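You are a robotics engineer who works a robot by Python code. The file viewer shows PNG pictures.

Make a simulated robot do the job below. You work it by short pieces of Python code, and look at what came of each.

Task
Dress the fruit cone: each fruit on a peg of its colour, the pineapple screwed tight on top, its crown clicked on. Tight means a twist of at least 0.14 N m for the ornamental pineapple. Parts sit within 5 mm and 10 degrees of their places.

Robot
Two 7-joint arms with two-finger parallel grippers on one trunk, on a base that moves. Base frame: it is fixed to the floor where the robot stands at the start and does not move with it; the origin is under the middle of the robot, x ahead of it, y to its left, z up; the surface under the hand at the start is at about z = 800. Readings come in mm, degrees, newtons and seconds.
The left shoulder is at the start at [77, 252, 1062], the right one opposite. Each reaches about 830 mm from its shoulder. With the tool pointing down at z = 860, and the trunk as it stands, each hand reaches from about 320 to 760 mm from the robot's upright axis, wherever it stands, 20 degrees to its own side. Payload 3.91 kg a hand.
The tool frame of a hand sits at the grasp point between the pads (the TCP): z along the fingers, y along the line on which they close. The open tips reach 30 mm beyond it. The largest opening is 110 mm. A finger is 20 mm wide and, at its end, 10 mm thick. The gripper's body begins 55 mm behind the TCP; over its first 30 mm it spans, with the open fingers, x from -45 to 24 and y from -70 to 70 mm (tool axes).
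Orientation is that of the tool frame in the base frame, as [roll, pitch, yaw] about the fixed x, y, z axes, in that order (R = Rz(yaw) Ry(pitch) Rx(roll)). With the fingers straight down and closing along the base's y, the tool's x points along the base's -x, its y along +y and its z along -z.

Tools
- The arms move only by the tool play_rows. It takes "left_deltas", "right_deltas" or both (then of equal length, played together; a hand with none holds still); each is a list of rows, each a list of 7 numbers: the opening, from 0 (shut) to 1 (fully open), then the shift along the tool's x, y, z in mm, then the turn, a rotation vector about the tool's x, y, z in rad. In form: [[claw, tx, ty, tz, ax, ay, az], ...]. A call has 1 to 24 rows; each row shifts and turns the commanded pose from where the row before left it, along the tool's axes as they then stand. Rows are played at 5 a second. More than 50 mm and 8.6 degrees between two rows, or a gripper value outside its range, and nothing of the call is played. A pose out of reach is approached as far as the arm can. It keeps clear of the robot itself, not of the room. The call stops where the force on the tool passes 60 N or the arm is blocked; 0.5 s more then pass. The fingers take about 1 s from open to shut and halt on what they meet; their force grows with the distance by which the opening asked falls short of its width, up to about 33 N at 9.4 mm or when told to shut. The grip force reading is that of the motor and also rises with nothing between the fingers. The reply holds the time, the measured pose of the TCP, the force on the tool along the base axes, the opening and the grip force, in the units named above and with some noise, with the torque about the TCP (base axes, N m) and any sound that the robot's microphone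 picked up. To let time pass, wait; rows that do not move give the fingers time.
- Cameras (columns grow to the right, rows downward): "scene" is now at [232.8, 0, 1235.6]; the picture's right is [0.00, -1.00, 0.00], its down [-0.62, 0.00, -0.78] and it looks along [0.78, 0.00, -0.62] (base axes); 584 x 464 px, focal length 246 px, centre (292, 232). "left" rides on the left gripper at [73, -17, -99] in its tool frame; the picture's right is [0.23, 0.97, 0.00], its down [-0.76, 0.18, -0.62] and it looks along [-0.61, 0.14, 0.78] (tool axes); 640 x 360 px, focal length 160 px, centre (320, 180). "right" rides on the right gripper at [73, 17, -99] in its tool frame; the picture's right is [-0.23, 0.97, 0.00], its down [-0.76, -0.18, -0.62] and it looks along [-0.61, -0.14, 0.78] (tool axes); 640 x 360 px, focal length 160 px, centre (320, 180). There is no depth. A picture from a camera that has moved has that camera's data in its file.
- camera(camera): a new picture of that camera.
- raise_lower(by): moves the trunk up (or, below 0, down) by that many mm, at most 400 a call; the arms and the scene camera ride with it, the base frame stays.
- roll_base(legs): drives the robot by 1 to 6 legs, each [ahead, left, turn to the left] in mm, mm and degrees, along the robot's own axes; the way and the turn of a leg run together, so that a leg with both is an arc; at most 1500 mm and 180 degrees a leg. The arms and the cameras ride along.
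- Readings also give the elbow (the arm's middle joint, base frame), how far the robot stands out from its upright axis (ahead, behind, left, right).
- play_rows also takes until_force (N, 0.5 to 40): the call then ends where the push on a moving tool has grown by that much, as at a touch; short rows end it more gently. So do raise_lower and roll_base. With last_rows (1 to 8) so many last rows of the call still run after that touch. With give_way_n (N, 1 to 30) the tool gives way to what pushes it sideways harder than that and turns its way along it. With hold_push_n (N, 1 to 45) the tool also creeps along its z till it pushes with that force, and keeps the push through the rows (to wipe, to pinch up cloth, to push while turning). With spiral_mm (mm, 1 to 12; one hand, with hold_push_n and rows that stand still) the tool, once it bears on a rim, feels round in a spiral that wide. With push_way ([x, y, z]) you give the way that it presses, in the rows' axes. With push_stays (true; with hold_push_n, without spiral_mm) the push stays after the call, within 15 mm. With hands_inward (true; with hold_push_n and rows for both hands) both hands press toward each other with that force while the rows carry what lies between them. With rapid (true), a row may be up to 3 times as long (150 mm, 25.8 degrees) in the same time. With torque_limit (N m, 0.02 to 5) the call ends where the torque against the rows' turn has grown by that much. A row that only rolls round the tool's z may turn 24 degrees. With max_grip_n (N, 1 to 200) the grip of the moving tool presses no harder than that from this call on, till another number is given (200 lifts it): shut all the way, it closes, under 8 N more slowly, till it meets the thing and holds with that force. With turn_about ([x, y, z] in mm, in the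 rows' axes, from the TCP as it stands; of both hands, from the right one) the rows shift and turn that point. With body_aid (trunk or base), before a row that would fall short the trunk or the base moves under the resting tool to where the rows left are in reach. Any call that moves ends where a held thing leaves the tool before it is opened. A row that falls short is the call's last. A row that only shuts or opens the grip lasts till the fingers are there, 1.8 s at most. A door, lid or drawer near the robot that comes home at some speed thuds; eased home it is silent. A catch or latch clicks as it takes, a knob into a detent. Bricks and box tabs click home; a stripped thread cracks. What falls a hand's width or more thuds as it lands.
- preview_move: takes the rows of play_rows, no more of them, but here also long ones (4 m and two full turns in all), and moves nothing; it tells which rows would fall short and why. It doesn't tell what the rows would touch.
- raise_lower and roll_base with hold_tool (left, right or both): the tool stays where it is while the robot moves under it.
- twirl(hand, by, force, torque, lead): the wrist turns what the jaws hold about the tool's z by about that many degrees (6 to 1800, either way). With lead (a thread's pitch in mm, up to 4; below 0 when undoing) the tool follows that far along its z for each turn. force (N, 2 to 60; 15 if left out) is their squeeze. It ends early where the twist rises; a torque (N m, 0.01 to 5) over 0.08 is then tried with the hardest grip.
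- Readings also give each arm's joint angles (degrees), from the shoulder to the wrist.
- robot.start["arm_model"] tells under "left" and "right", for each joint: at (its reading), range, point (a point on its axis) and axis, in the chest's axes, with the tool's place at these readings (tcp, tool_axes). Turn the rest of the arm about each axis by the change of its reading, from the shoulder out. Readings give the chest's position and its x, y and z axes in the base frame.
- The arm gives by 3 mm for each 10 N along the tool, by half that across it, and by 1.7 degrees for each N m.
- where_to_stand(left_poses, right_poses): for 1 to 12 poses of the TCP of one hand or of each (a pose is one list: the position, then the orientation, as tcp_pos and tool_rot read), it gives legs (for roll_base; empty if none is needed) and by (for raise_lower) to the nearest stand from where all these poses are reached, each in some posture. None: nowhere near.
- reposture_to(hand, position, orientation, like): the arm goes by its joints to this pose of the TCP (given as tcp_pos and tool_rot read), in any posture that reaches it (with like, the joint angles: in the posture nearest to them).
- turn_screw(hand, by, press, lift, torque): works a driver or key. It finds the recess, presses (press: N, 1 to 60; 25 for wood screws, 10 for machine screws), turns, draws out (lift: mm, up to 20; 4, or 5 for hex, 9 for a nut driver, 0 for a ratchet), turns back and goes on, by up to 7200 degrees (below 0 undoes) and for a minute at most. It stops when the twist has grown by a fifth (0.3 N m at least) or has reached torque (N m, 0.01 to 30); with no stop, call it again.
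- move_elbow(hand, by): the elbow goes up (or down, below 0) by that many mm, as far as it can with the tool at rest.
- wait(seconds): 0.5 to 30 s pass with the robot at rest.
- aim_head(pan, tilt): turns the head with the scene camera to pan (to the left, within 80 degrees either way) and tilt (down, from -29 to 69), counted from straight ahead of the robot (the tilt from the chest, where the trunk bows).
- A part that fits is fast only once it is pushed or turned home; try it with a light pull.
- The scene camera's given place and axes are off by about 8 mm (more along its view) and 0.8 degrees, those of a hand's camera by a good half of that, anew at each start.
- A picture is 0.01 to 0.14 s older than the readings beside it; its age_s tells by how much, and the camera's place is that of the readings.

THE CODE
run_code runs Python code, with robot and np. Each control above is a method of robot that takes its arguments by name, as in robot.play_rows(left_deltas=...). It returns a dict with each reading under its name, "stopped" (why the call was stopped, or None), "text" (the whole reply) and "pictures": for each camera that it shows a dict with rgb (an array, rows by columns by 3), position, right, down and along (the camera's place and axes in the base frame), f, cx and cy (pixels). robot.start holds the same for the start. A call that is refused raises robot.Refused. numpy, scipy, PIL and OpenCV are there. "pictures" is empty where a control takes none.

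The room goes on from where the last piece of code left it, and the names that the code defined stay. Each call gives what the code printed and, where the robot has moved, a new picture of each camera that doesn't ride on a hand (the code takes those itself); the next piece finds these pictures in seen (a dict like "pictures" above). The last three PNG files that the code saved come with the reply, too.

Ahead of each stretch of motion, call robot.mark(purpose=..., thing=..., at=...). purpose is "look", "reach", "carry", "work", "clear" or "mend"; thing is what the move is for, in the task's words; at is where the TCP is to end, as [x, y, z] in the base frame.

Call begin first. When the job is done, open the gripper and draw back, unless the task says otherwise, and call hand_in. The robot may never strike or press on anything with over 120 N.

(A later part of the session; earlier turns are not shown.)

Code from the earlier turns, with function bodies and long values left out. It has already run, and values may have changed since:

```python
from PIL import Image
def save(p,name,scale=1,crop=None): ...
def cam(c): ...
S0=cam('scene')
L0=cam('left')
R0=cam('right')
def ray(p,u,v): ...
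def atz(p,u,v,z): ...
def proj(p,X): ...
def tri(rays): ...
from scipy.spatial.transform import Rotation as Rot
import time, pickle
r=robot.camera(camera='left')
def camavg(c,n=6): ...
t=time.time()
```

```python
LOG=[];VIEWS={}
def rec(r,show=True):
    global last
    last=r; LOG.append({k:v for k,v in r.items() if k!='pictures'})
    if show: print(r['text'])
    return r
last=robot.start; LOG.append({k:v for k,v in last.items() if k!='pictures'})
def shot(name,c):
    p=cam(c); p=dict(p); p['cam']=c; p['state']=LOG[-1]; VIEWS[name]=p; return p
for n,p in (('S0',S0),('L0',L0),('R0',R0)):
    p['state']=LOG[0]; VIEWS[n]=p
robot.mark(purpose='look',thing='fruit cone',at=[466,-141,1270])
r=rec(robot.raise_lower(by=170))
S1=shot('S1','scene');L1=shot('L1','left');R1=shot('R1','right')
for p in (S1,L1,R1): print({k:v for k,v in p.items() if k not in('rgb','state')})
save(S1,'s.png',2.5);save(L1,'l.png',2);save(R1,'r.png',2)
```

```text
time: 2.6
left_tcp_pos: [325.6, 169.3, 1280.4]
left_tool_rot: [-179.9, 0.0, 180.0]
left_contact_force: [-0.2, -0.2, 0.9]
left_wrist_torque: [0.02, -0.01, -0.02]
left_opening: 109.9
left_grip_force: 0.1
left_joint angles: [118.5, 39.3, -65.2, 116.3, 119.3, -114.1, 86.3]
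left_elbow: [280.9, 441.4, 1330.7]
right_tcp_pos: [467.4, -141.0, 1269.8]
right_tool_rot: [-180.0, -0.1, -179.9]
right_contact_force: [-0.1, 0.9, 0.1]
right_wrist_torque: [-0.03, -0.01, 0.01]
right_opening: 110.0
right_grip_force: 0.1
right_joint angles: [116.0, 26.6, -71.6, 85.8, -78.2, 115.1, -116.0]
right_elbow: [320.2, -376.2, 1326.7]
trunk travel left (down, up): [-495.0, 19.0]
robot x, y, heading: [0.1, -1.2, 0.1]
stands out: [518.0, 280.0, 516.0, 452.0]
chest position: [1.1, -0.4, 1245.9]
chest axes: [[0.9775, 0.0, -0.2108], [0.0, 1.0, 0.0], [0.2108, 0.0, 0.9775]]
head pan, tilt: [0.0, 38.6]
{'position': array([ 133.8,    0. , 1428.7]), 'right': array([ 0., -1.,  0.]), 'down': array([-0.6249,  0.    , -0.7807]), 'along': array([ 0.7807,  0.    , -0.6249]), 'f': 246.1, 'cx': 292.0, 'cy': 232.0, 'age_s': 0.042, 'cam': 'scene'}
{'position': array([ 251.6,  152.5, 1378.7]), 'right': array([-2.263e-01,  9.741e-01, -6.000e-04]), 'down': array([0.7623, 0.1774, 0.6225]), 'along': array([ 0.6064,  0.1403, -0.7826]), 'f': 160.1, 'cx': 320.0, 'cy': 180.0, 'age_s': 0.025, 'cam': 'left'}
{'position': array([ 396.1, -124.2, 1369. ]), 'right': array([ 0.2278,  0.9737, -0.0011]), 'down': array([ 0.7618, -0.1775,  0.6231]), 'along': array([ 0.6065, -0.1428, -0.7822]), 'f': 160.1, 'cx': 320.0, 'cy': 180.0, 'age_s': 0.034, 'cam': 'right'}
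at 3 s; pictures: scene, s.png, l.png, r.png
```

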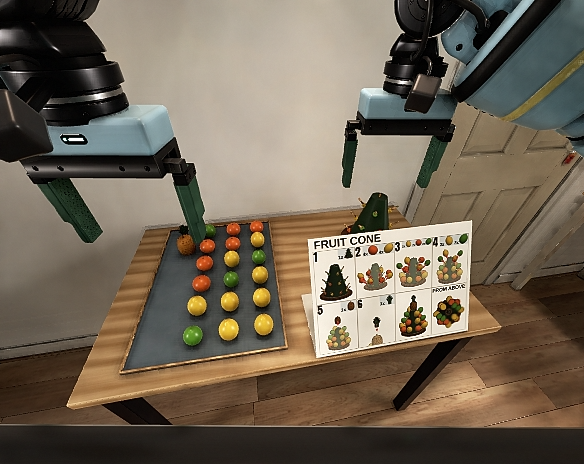

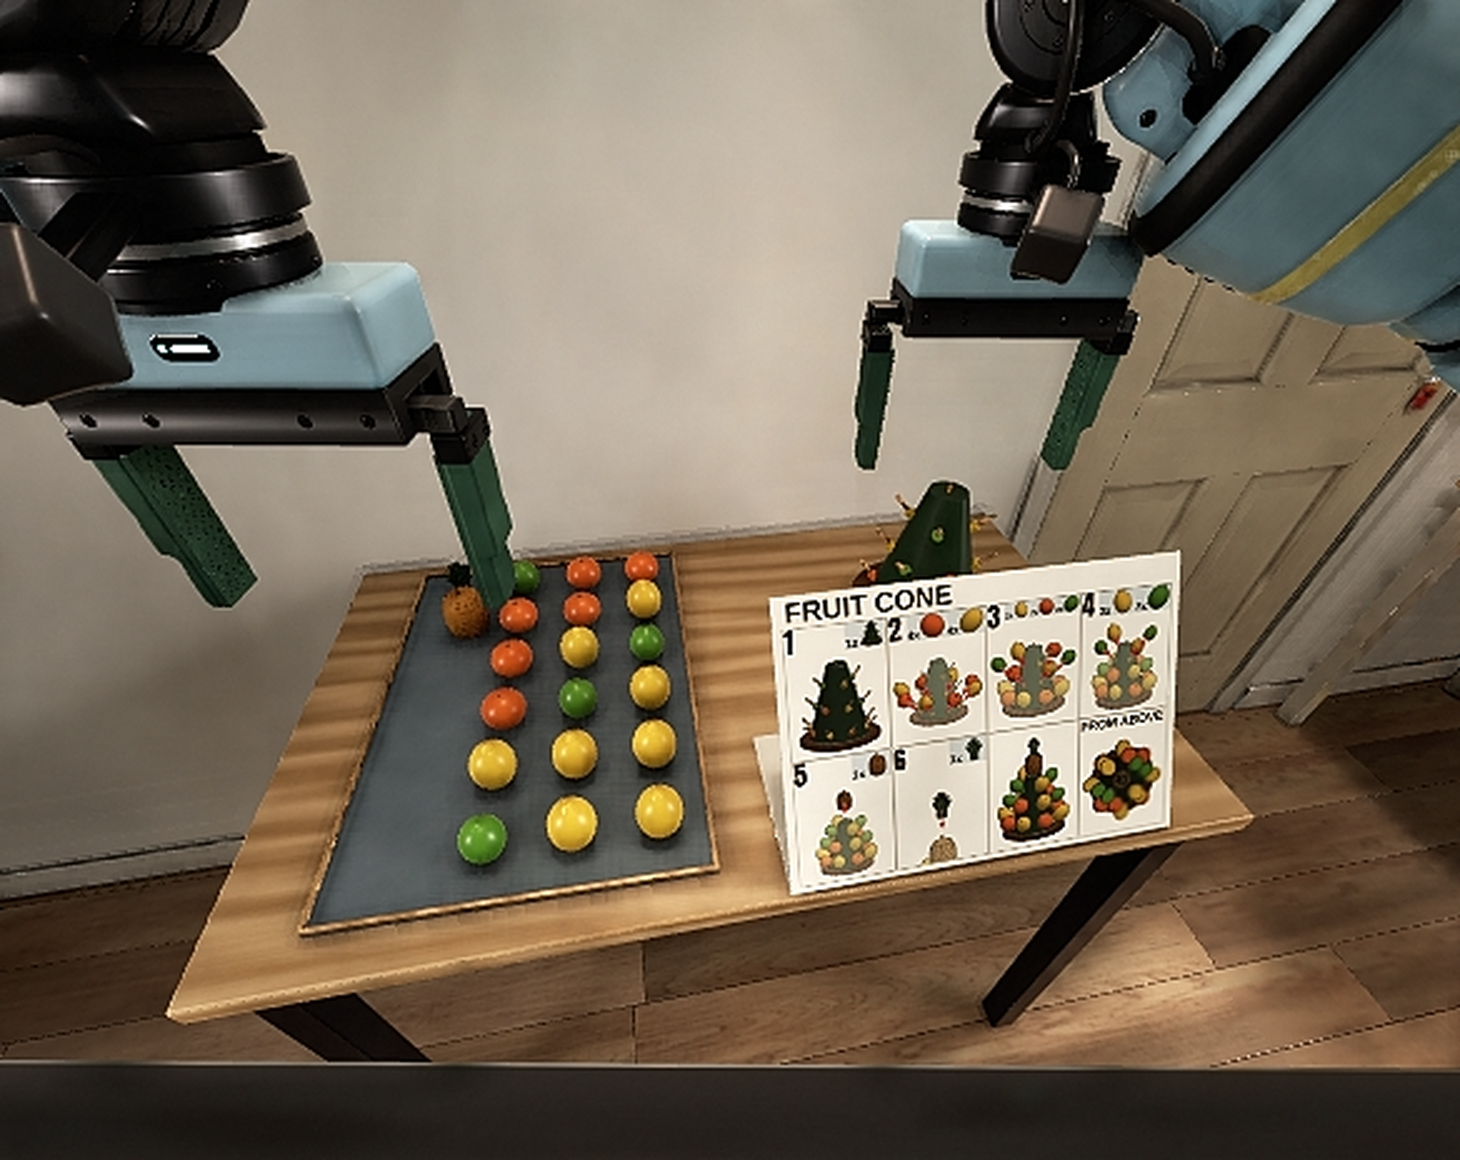

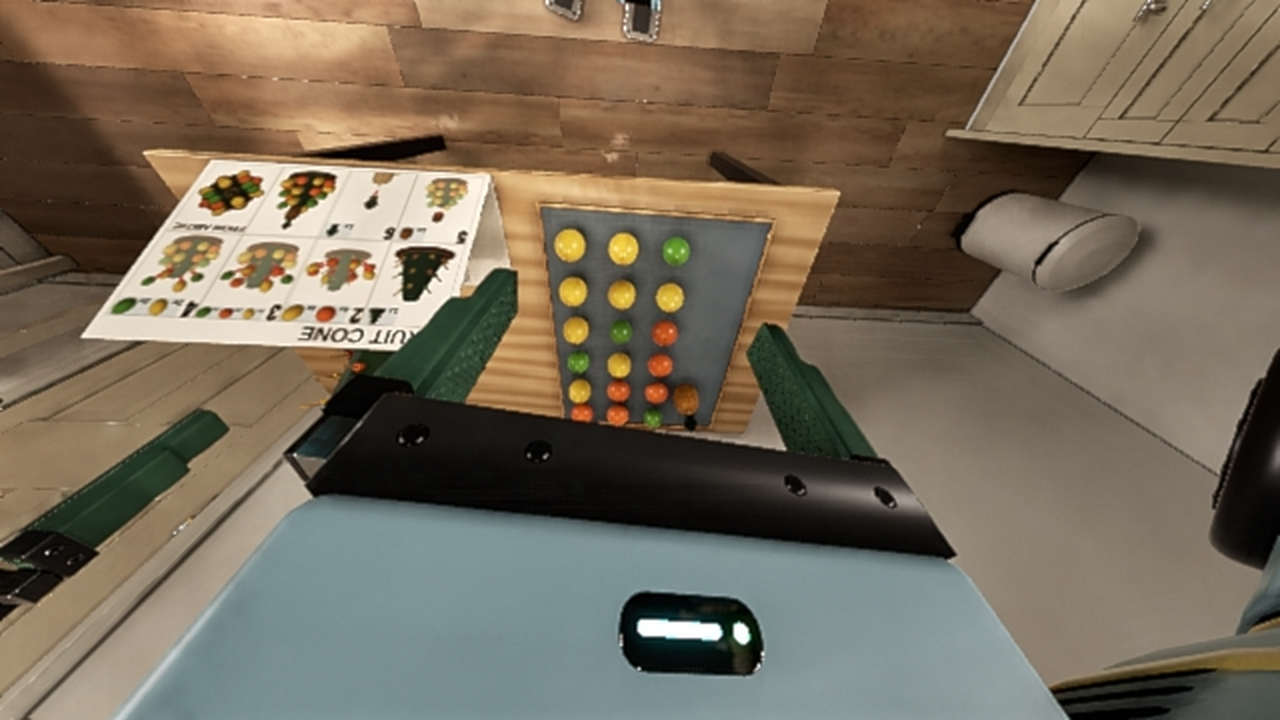

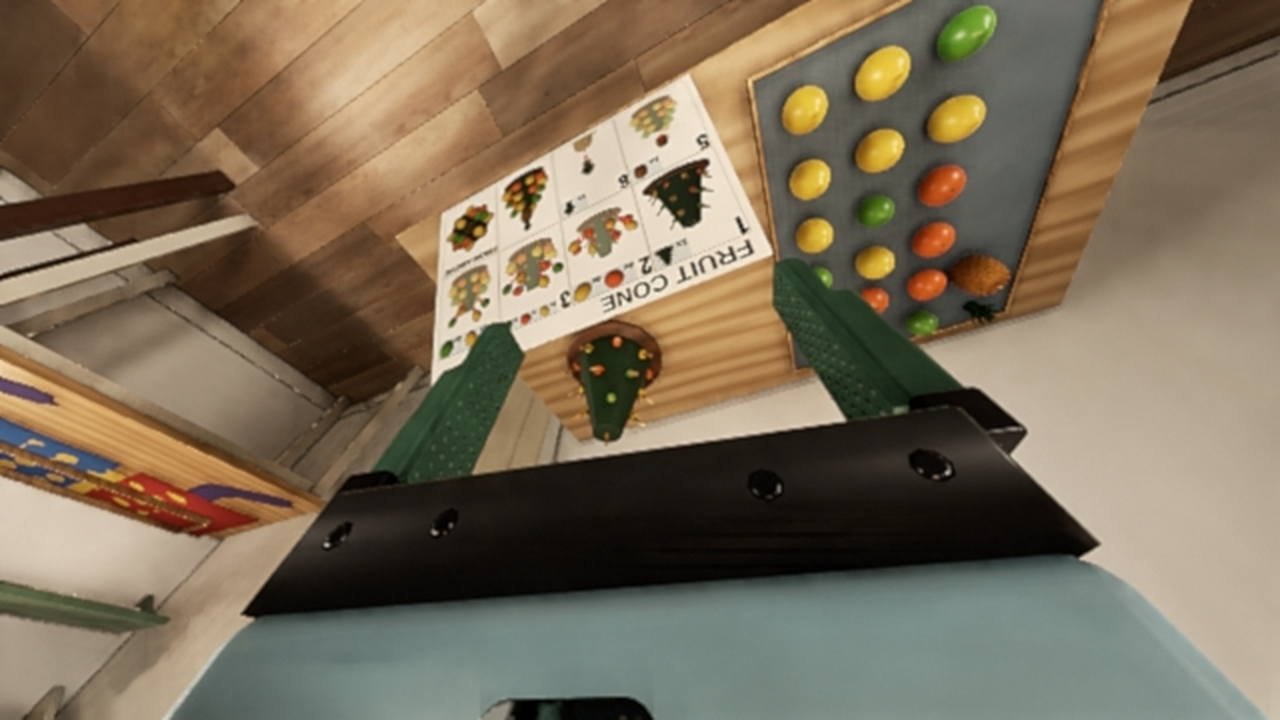

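```python
import cv2
from scipy.optimize import least_squares
from scipy import ndimage as ndi
# fruit seeds (row i from the front, column j from the right)
fr={ (0,0):'Y',(0,1):'Y',(0,2):'G',(1,0):'Y',(1,1):'Y',(1,2):'Y',(2,0):'Y',(2,1):'G',(2,2):'O',(3,0):'G',(3,1):'Y',(3,2):'O',(4,0):'Y',(4,1):'O',(4,2):'O',(5,0):'O',(5,1):'O',(5,2):'G'}
seed={}
seed['S1']={k:np.array(v)/2.5 for k,v in {(0,0):(659,810),(0,1):(571,822),(0,2):(482,838),(1,0):(654,743),(1,1):(574,753),(1,2):(492,765),(2,0):(650,687),(2,1):(577,697),(2,2):(503,707),(3,0):(646,641),(3,1):(578,647),(3,2):(511,657),(4,0):(643,599),(4,1):(582,608),(4,2):(517,615),(5,1):(583,573)}.items()}
seed['L1']={k:np.array(v)/2 for k,v in {(0,0):(569,245),(0,1):(623,248),(0,2):(676,251),(1,0):(572,291),(1,1):(621,294),(1,2):(669,297),(2,0):(575,329),(2,1):(620,331),(2,2):(664,333),(3,0):(577,362),(3,1):(618,364),(3,2):(659,365),(4,0):(579,391),(4,1):(618,391),(4,2):(656,392)}.items()}
seed['R1']={k:np.array(v)/2 for k,v in {(0,0):(804,110),(0,1):(882,73),(0,2):(966,33),(1,0):(809,179),(1,1):(879,150),(1,2):(956,118),(2,0):(814,235),(2,1):(875,211),(2,2):(941,185),(3,1):(875,262),(3,2):(933,240),(4,2):(927,284),(5,2):(921,322)}.items()}
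seed['R0']={k:np.array(v)/2 for k,v in {(0,0):(882,114),(0,1):(1006,58),(1,0):(877,210),(1,1):(981,171),(1,2):(1101,126),(2,0):(875,282),(2,1):(960,251),(2,2):(1057,217),(3,1):(950,314),(3,2):(1031,286),(4,2):(1011,339)}.items()}
seed['L0']={k:np.array(v)/2 for k,v in {(0,0):(546,290),(0,1):(617,295),(0,2):(686,298),(1,0):(553,346),(1,1):(616,348),(1,2):(677,352),(2,0):(558,388),(2,1):(615,388),(2,2):(670,390)}.items()}
seed['S0']={k:np.array(v)/2.5 for k,v in {(0,0):(627,796),(0,1):(498,813),(0,2):(365,836),(1,0):(625,704),(1,1):(512,717),(2,0):(622,632),(2,1):(524,647),(2,2):(423,660),(3,0):(621,580),(3,1):(531,584),(3,2):(441,599),(4,2):(457,549)}.items()}
def chroma(rgb,col):
    f=rgb.astype(float); R,G,B=f[...,0],f[...,1],f[...,2]
    if col=='Y': return (R+G)/2-B
    if col=='O': return R-(G+B)/2
    return G-(R*0.4+B*0.6)
def pixdirs(p,uv):
    uv=np.asarray(uv,float)
    d=np.stack([(uv[...,0]-p['cx'])/p['f'],(uv[...,1]-p['cy'])/p['f'],np.ones(uv.shape[:-1])],-1)
    return d/np.linalg.norm(d,axis=-1,keepdims=True)
def blob(p,uv,col,R=28):
    # pixel coordinates: continuous, the centre of pixel (0,0) is at (0.5,0.5)
    u,v=int(uv[0]),int(uv[1]);x0,y0=max(u-R,0),max(v-R,0)
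    c=chroma(p['rgb'][y0:v+R,x0:u+R],col); c=cv2.resize(c,None,fx=4,fy=4,interpolation=cv2.INTER_CUBIC)
    su,sv=int((uv[0]-x0)*4),int((uv[1]-y0)*4)
    ref=np.percentile(c[sv-10:sv+10,su-10:su+10],60)
    m=ndi.binary_fill_holes(c>ref*0.42); m=ndi.binary_opening(m,iterations=5)
    l,n=ndi.label(m); m=l==l[sv,su]
    yy,xx=np.nonzero(m); P=np.stack([(xx+.5)/4+x0,(yy+.5)/4+y0],1)
    d=pixdirs(p,P); w=d[:,2]**3; dm=(d*w[:,None]).sum(0); dm/=dm[2]
    ang=np.sqrt(w.sum()/16/p['f']**2/np.pi)
    return np.array([p['cx']+p['f']*dm[0],p['cy']+p['f']*dm[1]]),ang
OBS=[]
for vn,sd in seed.items():
    for k,uv in sd.items():
        c,ang=blob(VIEWS[vn],uv,fr[k])
        if np.linalg.norm(c-uv)<2: OBS.append((vn,k,c,0.6))
        else: print('skip',vn,k,c-uv)
man={'S1':(2.5,dict(tFL=(167,1013),tFR=(1253,817),trFL=(300,931),trFR=(718,868),cBL=(792,892),cBR=(1170,826),cTL=(769,599),cTR=(1181,550),tBL=(363,575),trBR=(675,552),stud=(950,490))),
'S0':(2.5,dict(trFL=(68,980),trFR=(715,880),cBL=(824,917),cBR=(1357,819),cTL=(792,462),cTR=(1396,411),trBR=(661,482),stud=(1021,374))),
'L1':(2,dict(tFL=(840,190),tFR=(143,151),trFL=(775,219),trFR=(539,203),cBL=(490,174),cBR=(210,160),cTR=(81,337),tBL=(746,433))),
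'L0':(2,dict(tFL=(906,221),trFL=(818,256),trFR=(504,236),cBL=(438,201),cBR=(52,182),stud=(239,529))),
'R1':(2,dict(tFR=(396,236),trFR=(748,77),cBL=(690,73),cBR=(443,211),cTL=(773,256),tBL=(1060,304),trBR=(797,370))),
'R0':(2,dict(tFR=(319,277),trFR=(796,69),cBL=(710,62),cBR=(374,251)))}
for vn,(s,d) in man.items():
    for k,uv in d.items(): OBS.append((vn,k,np.array(uv)/s,0.8))
def camR(p): 
    M=np.stack([p['right'],p['down'],p['along']],1);U,_,Vt=np.linalg.svd(M);return U@Vt
CAL={c:np.zeros(8) for c in('scene','left','right')}
def fix(p,cal=None,extra=None):
    e=(cal or CAL)[p['cam']]; R=camR(p); q=dict(p)
    q['position']=p['position']+R@e[:3]; R=R@Rot.from_rotvec(np.radians(e[3:6])).as_matrix()
    if extra is not None:
        q['position']=q['position']+extra[:3]; R=Rot.from_rotvec(np.radians(extra[3:6])).as_matrix()@R
    q['right'],q['down'],q['along']=R.T; q['f']=p['f']*(1+e[6]/100); q['k1']=e[7]/100
    return q
def projd(p,X):
    X=np.asarray(X,float)-p['position']; z=X@p['along']; x=X@p['right']/z; y=X@p['down']/z
    s=1+p.get('k1',0)*(x*x+y*y)
    return np.stack([p['cx']+p['f']*x*s,p['cy']+p['f']*y*s],-1)
def BA(OBS,sf=0.5,sk=0.5):
    keys=sorted({o[1] for o in OBS},key=str); keys=[k for k in keys if sum(o[1]==k for o in OBS)>=2]
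    obs=[o for o in OBS if o[1] in keys]; vs=sorted({o[0] for o in obs})
    X0=np.array([tri([ray(fix(VIEWS[o[0]]),*o[2]) for o in obs if o[1]==k])[0] for k in keys])
    cs=['scene','left','right']; sg={'scene':[6,6,10,.6,.6,.6,sf,sk],'left':[3,3,5,.4,.4,.4,sf,sk],'right':[3,3,5,.4,.4,.4,sf,sk]}
    by={v:(np.array([keys.index(o[1]) for o in obs if o[0]==v]),np.array([o[2] for o in obs if o[0]==v]),np.array([o[3] for o in obs if o[0]==v])) for v in vs}
    def un(x): return {c:x[8*i:8*i+8] for i,c in enumerate(cs)},x[24:24+6*len(vs)].reshape(-1,6),x[24+6*len(vs):].reshape(-1,3)
    def f(x):
        cal,ex,X=un(x); r=[]
        for i,v in enumerate(vs):
            idx,uv,s=by[v]; r.append(((projd(fix(VIEWS[v],cal,ex[i]),X[idx])-uv)/s[:,None]).ravel())
        for c in cs: r.append(cal[c]/sg[c])
        r.append((ex/[1,1,1,.08,.08,.08]).ravel())
        return np.concatenate(r)
    s=least_squares(f,np.r_[np.zeros(24+6*len(vs)),X0.ravel()],loss='soft_l1')
    cal,ex,X=un(s.x)
    for i,v in enumerate(vs):
        idx,uv,_=by[v]; e=projd(fix(VIEWS[v],cal,ex[i]),X[idx])-uv; print(v,'rms',np.sqrt((e**2).mean()).round(2),'max',np.abs(e).max().round(1),ex[i].round(2))
    return cal,dict(zip(keys,X))
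np.set_printoptions(precision=2,suppress=True,linewidth=160)
cal,PT=BA(OBS,0.01,0.01);print(cal)
cal,PT=BA(OBS,2,2);print(cal)
for k,v in PT.items(): print(k,v.round(1))
```

```text
skip S1 (3, 1) [ 0.93660851 -6.95197337]
skip S1 (4, 0) [-0.05702521 -6.16068861]
skip S1 (4, 1) [-0.63594188  7.55429093]
skip L1 (4, 0) [0.86837733 4.59369744]
skip R0 (0, 1) [-1.14141454  1.92760913]
skip S0 (3, 1) [ 1.4946872  -7.83078455]
L0 rms 0.26 max 0.8 [-0.08 -0.08  0.44  0.01  0.   -0.04]
L1 rms 0.22 max 0.8 [ 0.09 -0.04 -0.25 -0.01  0.    0.04]
R0 rms 0.22 max 0.7 [ 0.58 -0.01 -0.39 -0.01 -0.01 -0.03]
R1 rms 0.29 max 1.0 [-0.38  0.04  0.26  0.01  0.01  0.02]
S0 rms 0.2 max 0.6 [-0.05  0.2   0.05 -0.01 -0.   -0.  ]
S1 rms 0.25 max 0.7 [-0.11 -0.11 -0.1   0.01  0.01  0.01]
{'scene': array([ -4.16,   7.81, -21.8 ,  -0.7 ,  -0.17,  -0.43,   0.  ,  -0.  ]), 'left': array([-1.14,  0.73, -4.6 ,  0.03,  0.01,  0.05, -0.  ,  0.  ]), 'right': array([ 0.53,  0.37,  8.4 , -0.07, -0.24,  0.1 , -0.  ,  0.  ])}
L0 rms 0.26 max 0.7 [-0.12 -0.09  0.43  0.01  0.   -0.04]
L1 rms 0.22 max 0.8 [ 0.13 -0.02 -0.24 -0.   -0.    0.04]
R0 rms 0.22 max 0.7 [ 0.51  0.02 -0.33 -0.01 -0.01 -0.03]
R1 rms 0.29 max 1.0 [-0.32 -0.    0.21  0.01  0.01  0.02]
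S0 rms 0.2 max 0.6 [-0.    0.21  0.06 -0.01 -0.01 -0.  ]
S1 rms 0.25 max 0.7 [-0.15 -0.11 -0.11  0.01  0.01  0.01]
{'scene': array([ -4.2 ,   8.3 , -21.22,  -0.65,  -0.18,  -0.45,  -0.12,  -0.22]), 'left': array([-1.04,  0.79, -4.47,  0.03,  0.02,  0.04, -0.23, -0.02]), 'right': array([ 0.43,  0.37,  8.37, -0.08, -0.25,  0.1 , -0.32,  0.13])}
(0, 0) [455.5  78.  841.4]
(0, 1) [441.4 166.9 840.3]
(0, 2) [426.3 256.  835.7]
(1, 0) [539.9  92.1 842.2]
(1, 1) [525.1 181.1 842.4]
(1, 2) [510.6 269.4 841.9]
(2, 0) [622.3 105.8 844.5]
(2, 1) [608.4 194.8 839.6]
(2, 2) [594.4 283.6 835.2]
(3, 0) [706.9 120.  839.1]
(3, 1) [692.6 207.7 844.7]
(3, 2) [678.7 297.6 834.7]
(4, 2) [762.  310.4 835.4]
cBL [385.1 -58.2 811.6]
cBR [ 458.7 -468.3  814. ]
cTL [ 537.6  -30.3 1066.1]
cTR [ 608.2 -444.4 1070.5]
stud [ 814.8 -281.4 1016. ]
tBL [896.2 613.4 795. ]
tFL [280.4 489.6 807.3]
tFR [ 473.8 -573.2  804.9]
trBR [917.   98.8 832.5]
trFL [341.  401.  822.3]
trFR [407.9  15.3 812.8]
at 3 s; pictures: none, as the robot has not moved
```

```python
CAL,PT=BA(OBS,0.01,0.01)
print(tri([ray(fix(L0),317,17),ray(fix(L1),320.5,20.5)]))
print(atz(fix(L1),320.5,20.5,0),atz(fix(L1),285,10,0))
a=Image.fromarray(L0['rgb']).crop((240,0,380,50)).resize((1120,400),Image.LANCZOS);b=Image.fromarray(L1['rgb']).crop((240,0,380,50)).resize((1120,400),Image.LANCZOS)
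im=Image.new('RGB',(1120,800));im.paste(a,(0,0));im.paste(b,(0,400));im.save('l.png')
save(R1,'r.png',12,(270,150,345,230))
AM=robot.start['arm_model']
class Arm:
    def __init__(s,m):
        s.q0=np.array(m['at']);s.rg=np.array(m['range']);s.P=np.array(m['point']);s.A=np.array(m['axis']);s.A/=np.linalg.norm(s.A,axis=1)[:,None]
        s.tcp=np.array(m['tcp']);M=np.array(m['tool_axes']).T;U,_,Vt=np.linalg.svd(M);s.R=U@Vt
        s.K=np.array([[[0,-a[2],a[1]],[a[2],0,-a[0]],[-a[1],a[0],0]] for a in s.A]);s.K2=s.K@s.K
    def fk(s,q):
        R=np.eye(3);t=np.zeros(3);P=np.zeros((7,3));A=np.zeros((7,3));th=np.radians(np.asarray(q)-s.q0)
        for i in range(7):
            P[i]=R@s.P[i]+t;A[i]=R@s.A[i]
            Ri=np.eye(3)+np.sin(th[i])*s.K[i]+(1-np.cos(th[i]))*s.K2[i]
            t=t+R@(s.P[i]-Ri@s.P[i]);R=R@Ri
        return R@s.tcp+t,R@s.R,P,A
ARM={h:Arm(AM[h]) for h in('left','right')}
def rpy2R(e): return Rot.from_euler('xyz',e,degrees=True).as_matrix()
def R2rpy(R): return Rot.from_matrix(R).as_euler('xyz',degrees=True)
def chest(st):
    M=np.array(st['chest axes']).T;U,_,Vt=np.linalg.svd(M);return np.array(st['chest position']),U@Vt
for st in LOG:
    c,C=chest(st)
    for h in ARM:
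        p,R,P,A=ARM[h].fk(st[h+'_joint angles'])
        print(h,C@p+c,st[h+'_tcp_pos'],R2rpy(C@R),C@P[3]+c,st[h+'_elbow'])
for h in ARM:
    p,R,P,A=ARM[h].fk(np.zeros(7));print(h,p,R,P,A,sep='\n')
r=robot.preview_move(left_deltas=[[1,-200,0,300,0,0,0],[1,-300,0,100,0,0,0]]);print(r)
```

```text
L0 rms 0.26 max 0.8 [-0.08 -0.08  0.44  0.01  0.   -0.04]
L1 rms 0.22 max 0.8 [ 0.09 -0.04 -0.25 -0.01  0.    0.04]
R0 rms 0.22 max 0.7 [ 0.58 -0.01 -0.39 -0.01 -0.01 -0.03]
R1 rms 0.29 max 1.0 [-0.38  0.04  0.26  0.01  0.01  0.02]
S0 rms 0.2 max 0.6 [-0.05  0.2   0.05 -0.01 -0.   -0.  ]
S1 rms 0.25 max 0.7 [-0.11 -0.11 -0.1   0.01  0.01  0.01]
(array([188.47, 134.36, 765.64]), [np.float64(7.149598310085208), np.float64(7.149598310085227)])
[ 97.28 118.83   0.  ] [101.61 -98.28   0.  ]
left [ 324.31  169.31 1111.45] [324.5, 171.4, 1111.6] [-179.88    0.11 -179.95] [ 312.93  454.65 1183.45] [312.4, 457.2, 1181.9]
right [ 466.92 -141.47 1101.33] [465.7, -140.6, 1101.7] [-179.99   -0.07  179.97] [ 364.5  -396.99 1151.96] [362.6, -394.7, 1151.1]
left [ 324.67  169.14 1280.17] [325.6, 169.3, 1280.4] [-179.93   -0.08 -179.97] [ 280.74  441.3  1331.04] [280.9, 441.4, 1330.7]
right [ 467.27 -141.5  1270.43] [467.4, -141.0, 1269.8] [-179.97   -0.15  179.88] [ 319.71 -375.99 1325.09] [320.2, -376.2, 1326.7]
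left
[  20.28  251.92 -829.89]
[[-1.  0.  0.]
 [ 0.  1.  0.]
 [-0.  0. -1.]]
[[  20.    182.      0.  ]
 [  20.    252.      0.  ]
 [  20.05  252.03  -99.87]
 [  50.08  252.   -332.74]
 [  20.04  251.93 -431.  ]
 [  20.14  251.97 -639.88]
 [  20.19  251.88 -694.92]]
[[ 0. -1.  0.]
 [ 1.  0.  0.]
 [-0. -0.  1.]
 [ 0. -1.  0.]
 [-0. -0.  1.]
 [-0. -1. -0.]
 [-0. -0.  1.]]
right
[  19.98 -251.97 -830.04]
[[-1.  0.  0.]
 [ 0.  1. -0.]
 [-0. -0. -1.]]
[[  20.   -182.      0.  ]
 [  20.   -252.      0.  ]
 [  20.01 -252.    -99.78]
 [  50.01 -252.04 -332.81]
 [  20.02 -251.97 -431.09]
 [  19.96 -251.97 -640.02]
 [  19.96 -251.97 -695.12]]
[[ 0. -1.  0.]
 [-1.  0. -0.]
 [-0. -0. -1.]
 [-0. -1.  0.]
 [ 0. -0. -1.]
 [-0. -1.  0.]
 [ 0. -0. -1.]]
{'stopped': None, 'text': 'left hand would fall short: row 2 (row 2: the arm is stretched; short by 187.0 mm and 0.0 degrees; no clear posture reaches the last pose from here; it does with the base 200.0 mm ahead and 0.0 to the left and the trunk moved by -150.0; with body_aid the robot looks for a place from which the rows are in reach)', 'left hand would fall short': 'row 2 (row 2: the arm is stretched; short by 187.0 mm and 0.0 degrees; no clear posture reaches the last pose from here; it does with the base 200.0 mm ahead and 0.0 to the left and the trunk moved by -150.0; with body_aid the robot looks for a place from which the rows are in reach)', 'pictures': {}}
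at 3 s; pictures: scene, l.png, r.png
```

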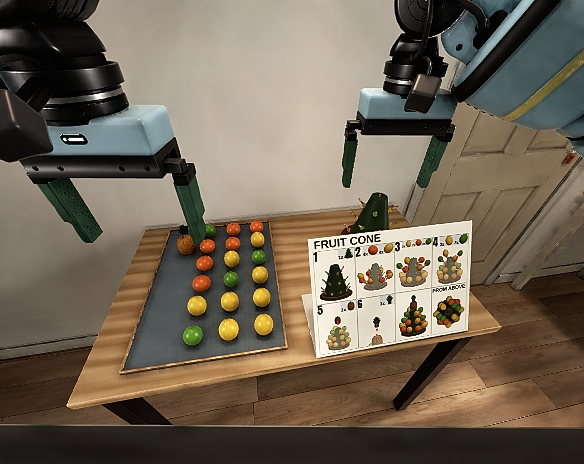

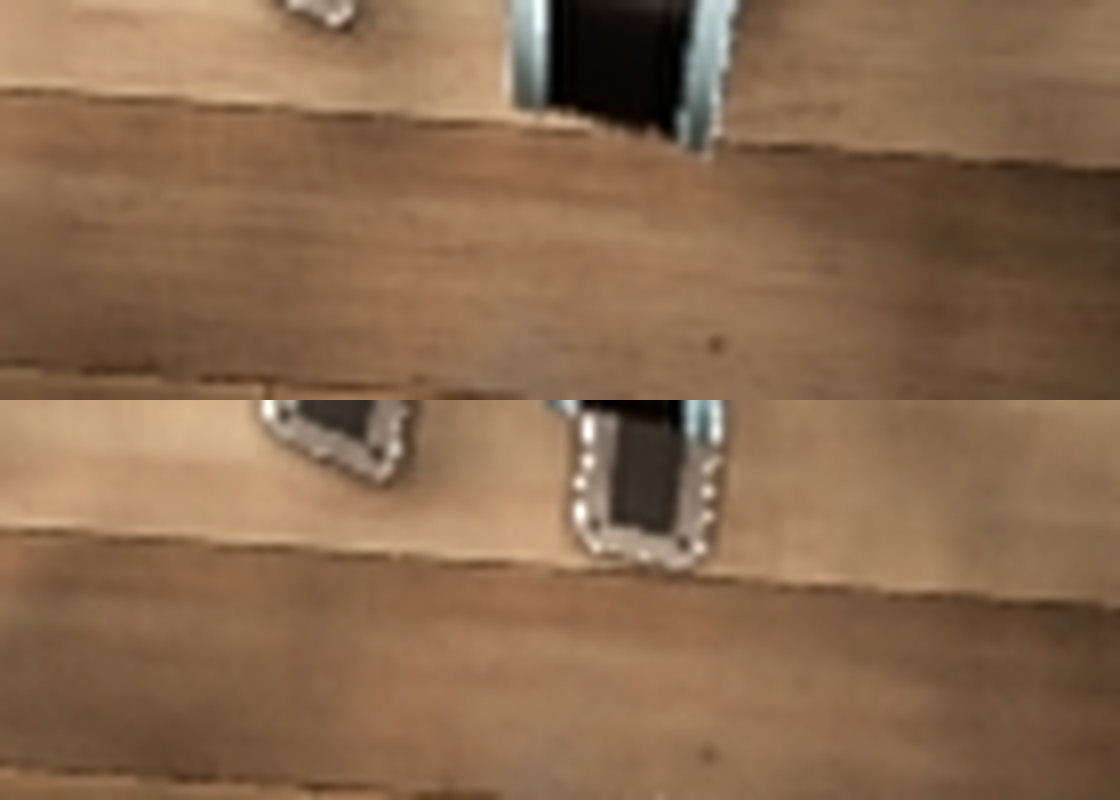

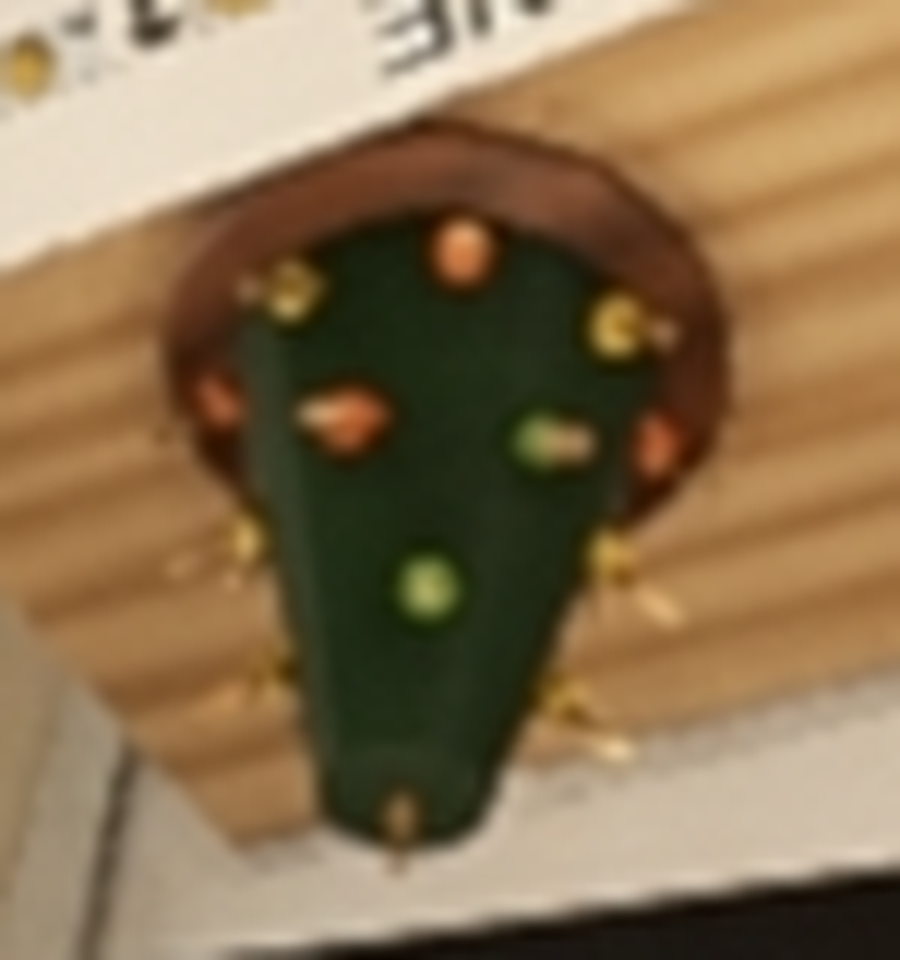

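```python
def grid(p,crop,scale,name=None,step=5,marks=(),gamma=1.0,lines=()):
    from PIL import ImageDraw
    rgb=p['rgb']
    if gamma!=1: rgb=(255*(rgb/255.)**gamma).astype(np.uint8)
    im=Image.fromarray(rgb).crop(crop); im=im.resize((int(im.width*scale),int(im.height*scale)),Image.BICUBIC); d=ImageDraw.Draw(im)
    for u in range(-(-crop[0]//step)*step,crop[2],step):
        x=(u-crop[0])*scale; d.line([x,0,x,8],fill='white')
        if u%(2*step)==0: d.text((x+2,8),str(u),fill='cyan')
    for v in range(-(-crop[1]//step)*step,crop[3],step):
        y=(v-crop[1])*scale; d.line([0,y,8,y],fill='white')
        if v%(2*step)==0: d.text((10,y-5),str(v),fill='cyan')
    for m in marks:
        x,y=(m[0]-crop[0])*scale,(m[1]-crop[1])*scale; c=m[2] if len(m)>2 else 'cyan'
        d.line([x-4,y,x+4,y],fill=c);d.line([x,y-4,x,y+4],fill=c)
        if len(m)>3: d.text((x+5,y+2),str(m[3]),fill=c)
    for l,c in lines:
        d.line([((u-crop[0])*scale,(v-crop[1])*scale) for u,v in l],fill=c)
    if name: im.save(name)
    return im
grid(S1,(330,180,410,245),14,'s.png',gamma=.7)
grid(S0,(370,135,445,185),14,'l.png',gamma=.7)
grid(S0,(325,215,395,290),14,'r.png',gamma=.7);
```

```text
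at 3 s; pictures: s.png, l.png, r.png
```

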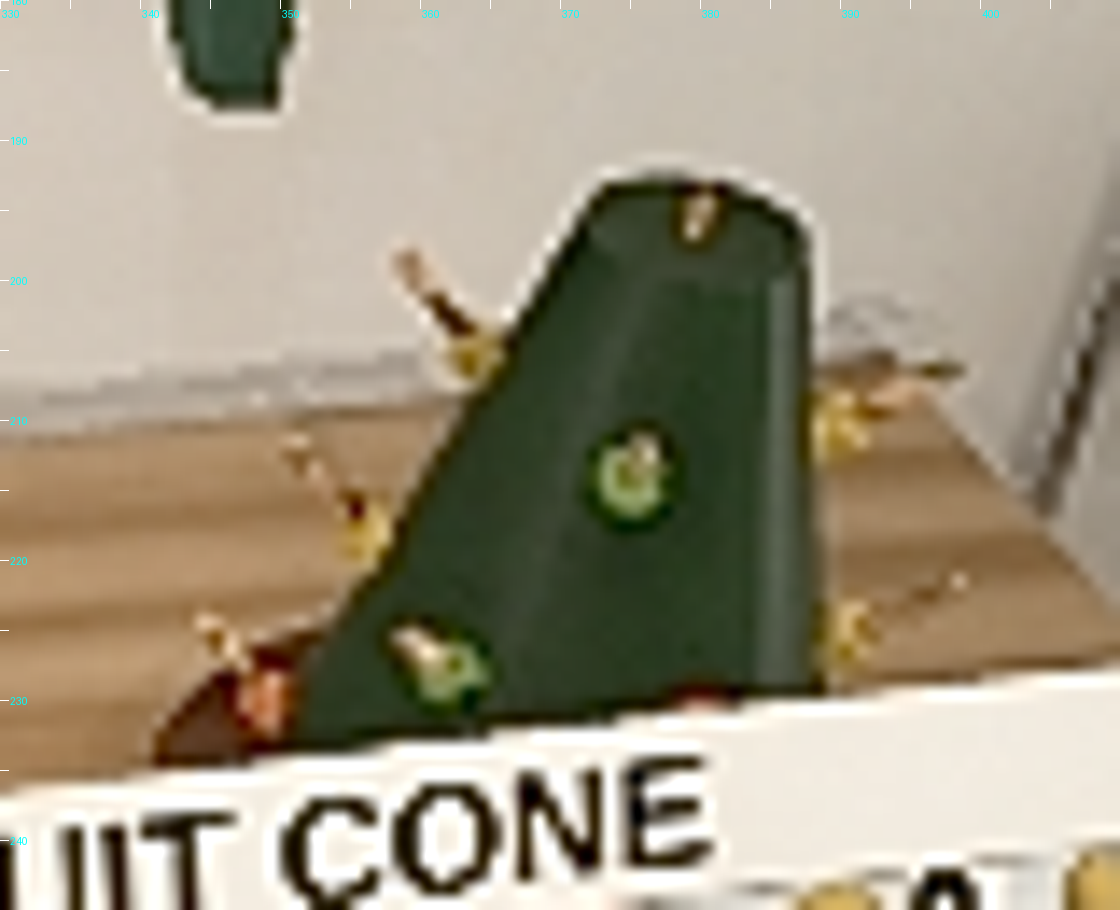

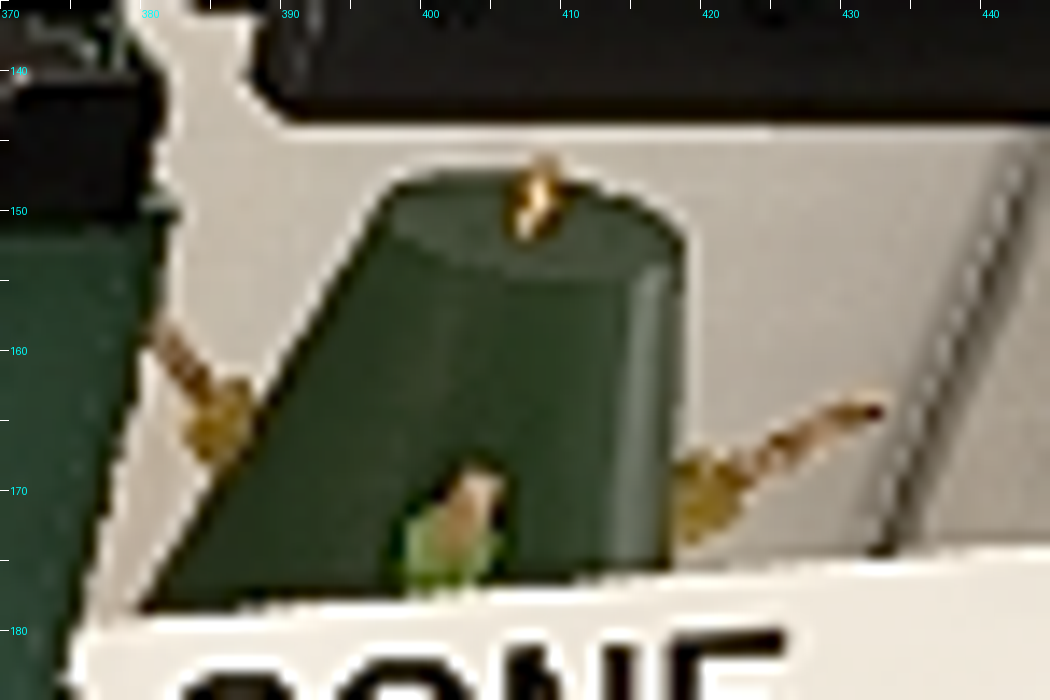

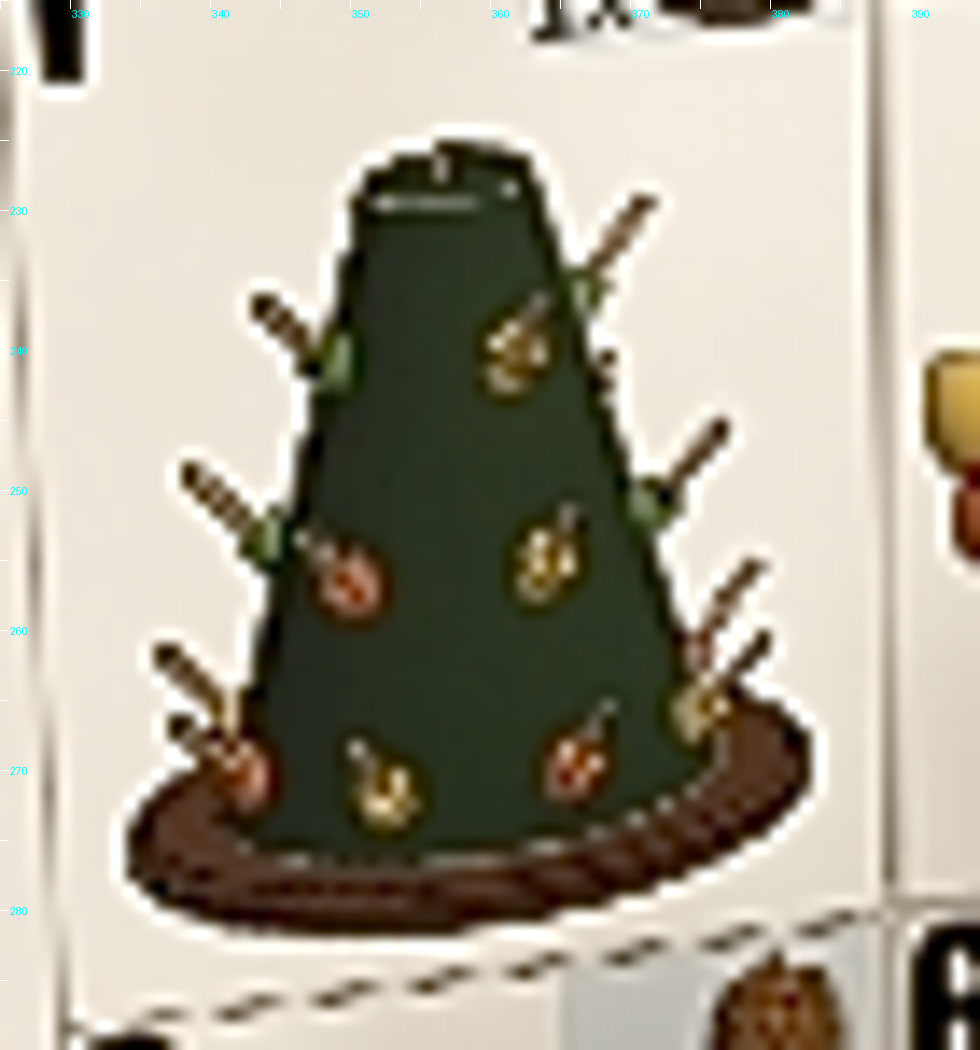

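```python
NT=[8,6,4]; COL=[list('OYOYOYOY'),list('YGOYGO'),list('YGYG')]
# azimuth of peg k of tier t: phi[t]+k*360/N ; k=0 is the peg near 70 degrees
def peg(m,t,k):
    a=np.radians(m['phi'][t]+k*360/NT[t]);e=np.radians(m['e'][t]);er=np.array([np.cos(a),np.sin(a),0])
    d=er*np.cos(e)+np.array([0,0,np.sin(e)])
    b=np.array([m['c'][0],m['c'][1],m['z'][t]])+er*m['r'][t]
    return b,d
CO=[]
def z12(x,y): return (270+x/12,150+y/12)
for (t,k),xy in {(0,2):(462,250),(0,3):(290,288),(0,1):(616,325),(0,4):(218,398),(0,0):(655,443),(1,2):(345,418),(1,1):(538,438),(1,3):(243,540),(1,0):(610,558),(2,1):(428,585),(2,2):(272,668),(2,0):(562,700)}.items(): CO.append(('R1','c',t,k,z12(*xy)))
for (t,k),xy in {(0,3):(245,290),(0,1):(668,332),(1,2):(312,413),(1,1):(582,442),(1,3):(176,568),(1,0):(678,618),(2,0):(630,753)}.items(): CO.append(('R1','t',t,k,z12(*xy)))
def zs(x,y): return (330+x/14,180+y/14)
for (t,k),xy in {(2,0):(472,353),(2,1):(630,478),(2,2):(840,422),(1,0):(363,538),(1,1):(447,672),(1,3):(847,632),(0,0):(265,700)}.items(): CO.append(('S1','c',t,k,zs(*xy)))
for (t,k),xy in {(2,0):(402,255),(2,1):(645,447),(2,2):(960,368),(1,0):(293,440),(1,1):(400,635),(1,3):(963,577),(0,0):(203,620)}.items(): CO.append(('S1','t',t,k,zs(*xy)))
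def z0(x,y): return (370+x/14,135+y/14)
for (t,k),xy in {(2,0):(222,422),(2,1):(450,548),(2,2):(707,495)}.items(): CO.append(('S0','c',t,k,z0(*xy)))
for (t,k),xy in {(2,1):(478,480),(2,2):(880,408)}.items(): CO.append(('S0','t',t,k,z0(*xy)))
CO+=[('S0','top',0,0,z0(528,228)),('S1','top',0,0,zs(695,233)),('R1','top',0,0,z12(401,797))]
def unm(x): return dict(c=x[0:2],phi=x[2:5],r=x[5:8],z=x[8:11],e=[x[11]]*3,L=x[12],top=x[13])
def mpt(m,kind,t,k):
    if kind=='top': return np.r_[m['c'],m['top']]
    b,d=peg(m,t,k); return b+d*(m['L'] if kind=='t' else 0)
def f(x):
    m=unm(x); return np.concatenate([projd(fix(VIEWS[v]),mpt(m,kind,t,k))-uv for v,kind,t,k,uv in CO])
s=least_squares(f,[815,-281,70,70,70,75,58,40,840,900,960,40,35,1010]);M=unm(s.x);print(M,np.sqrt((s.fun**2).mean()))
for uv in [(165,350),(730,380),(440,120),(600,180)]:
    p=atz(fix(R1),*z12(*uv),817);print(p,np.linalg.norm(p[:2]-M['c']))
for uv in [(383,207),(686,243)]:
    p=atz(fix(S0),*z0(*uv),M['top']);print(p,np.linalg.norm(p[:2]-M['c']))
print(atz(fix(S1),*zs(920,385),805),atz(fix(R1),*z12(235,848),805),atz(fix(S1),363/2.5,575/2.5,805))
print('wall foot',atz(fix(S1),0,898/2.5,0),atz(fix(S1),1220/2.5,712/2.5,0))
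print('card foot',atz(fix(S1),754/2.5,738/2.5,806))
print('legs',atz(fix(S1),995/2.5,1022/2.5,0),atz(fix(L1),712/2,156/2,0))
print('pine',tri([ray(fix(S1),464/2.5,611/2.5),ray(fix(R1),981/2,274/2),ray(fix(L1),686/2,399/2),ray(fix(R0),1086/2,330/2)]))
print('crown',tri([ray(fix(S1),458/2.5,574/2.5),ray(fix(R1),981/2,312/2),ray(fix(L1),690/2,422/2),ray(fix(R0),1074/2,370/2)]))
```

```text
{'c': array([ 819.72, -283.24]), 'phi': array([69.1 , 69.08, 68.75]), 'r': array([76.73, 60.54, 43.51]), 'z': array([844.95, 906.62, 966.26]), 'e': [np.float64(45.89907477439623), np.float64(45.89907477439623), np.float64(45.89907477439623)], 'L': np.float64(30.485522391648114), 'top': np.float64(1009.5809186708699)} 0.2961518482556937
[ 784.5  -379.99  817.  ] 102.96375173005711
[ 845.17 -183.45  817.  ] 102.97994761115697
[ 714.22 -255.61  817.  ] 109.05252951870753
[ 749.34 -209.6   817.  ] 101.85800683275727
[ 829.18 -260.18 1009.58] 24.926407059059112
[ 812.95 -308.75 1009.58] 26.394305727365992
[1064.91 -470.18  805.  ] [1078.84 -463.14  805.  ] [886.75 604.44 805.  ]
wall foot [ 715.77 1643.67    0.  ] [ 1269.6  -1428.24     0.  ]
card foot [573.82 -24.55 806.  ]
legs [ 499.13 -519.43    0.  ] [330.94 440.45   0.  ]
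pine (array([751.6 , 379.82, 849.38]), [np.float64(2.120876095075713), np.float64(0.34517952737946256), np.float64(1.4233722252240433), np.float64(1.7039155806322859)])
crown (array([841.89, 421.68, 838.96]), [np.float64(5.339995231075978), np.float64(0.7500049657437025), np.float64(2.4958354326790424), np.float64(3.1496825805328097)])
at 3 s; pictures: none, as the robot has not moved
```

```python
def fkw(h,st=None):
    st=st or LOG[-1]; c,C=chest(st); p,R,P,A=ARM[h].fk(st[h+'_joint angles']); return C@p+c,C@R,P@C.T+c,A@C.T
def boxlines(lo,hi):
    L=[]
    for ax in range(3):
        o=[i for i in range(3) if i!=ax]
        for a in (lo,hi):
            for b in (lo,hi):
                p=np.zeros(3);p[o[0]]=a[o[0]];p[o[1]]=b[o[1]];q=p.copy();p[ax]=lo[ax];q[ax]=hi[ax];L.append(np.array([p,q]))
    return L
def circ(c,r,n=(0,0,1),N=24):
    n=np.array(n,float);n/=np.linalg.norm(n);a=np.cross(n,[.3,.5,.81]);a/=np.linalg.norm(a);b=np.cross(n,a);t=np.linspace(0,2*np.pi,N+1)
    return np.array(c)+r*(np.cos(t)[:,None]*a+np.sin(t)[:,None]*b)
def overlay(v,h):
    p=fix(VIEWS[v]);t,R,P,A=fkw(h,VIEWS[v]['state']);s=1 if h=='right' else -1
    Ls=[]
    for lo,hi,c in [((-10,55,0),(10,65,30),'red'),((-10,-65,0),(10,-55,30),'red'),((-10,55,-55),(10,70,0),'red'),((-10,-70,-55),(10,-55,0),'red'),((-45,-70,-85),(24,70,-55),'yellow'),((-45,-62,-115),(28,62,-85),'cyan')]:
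        Ls+=[(projd(p,l@R.T+t),c) for l in boxlines(lo,hi)]
    for z in(-125,-150): Ls.append((projd(p,circ((0,0,z),35)@R.T+t),'lime'))
    for c,r in [(t+R@[80,19*s,-108],30),(P[5],45),(P[5]+(P[3]-P[5])*.3,55),(P[5]+(P[3]-P[5])*.6,60)]:
        Ls.append((projd(p,circ(c,r,c-p['position'])),'magenta'))
    return Ls
grid(S1,(320,0,584,200),5,'s.png',10,gamma=.6,lines=overlay('S1','right'))
grid(S0,(340,0,584,220),5,'l.png',10,gamma=.6,lines=overlay('S0','right'))
grid(S1,(0,0,230,260),5,'r.png',10,gamma=.6,lines=overlay('S1','left'));
```

```text
at 3 s; pictures: s.png, l.png, r.png
```

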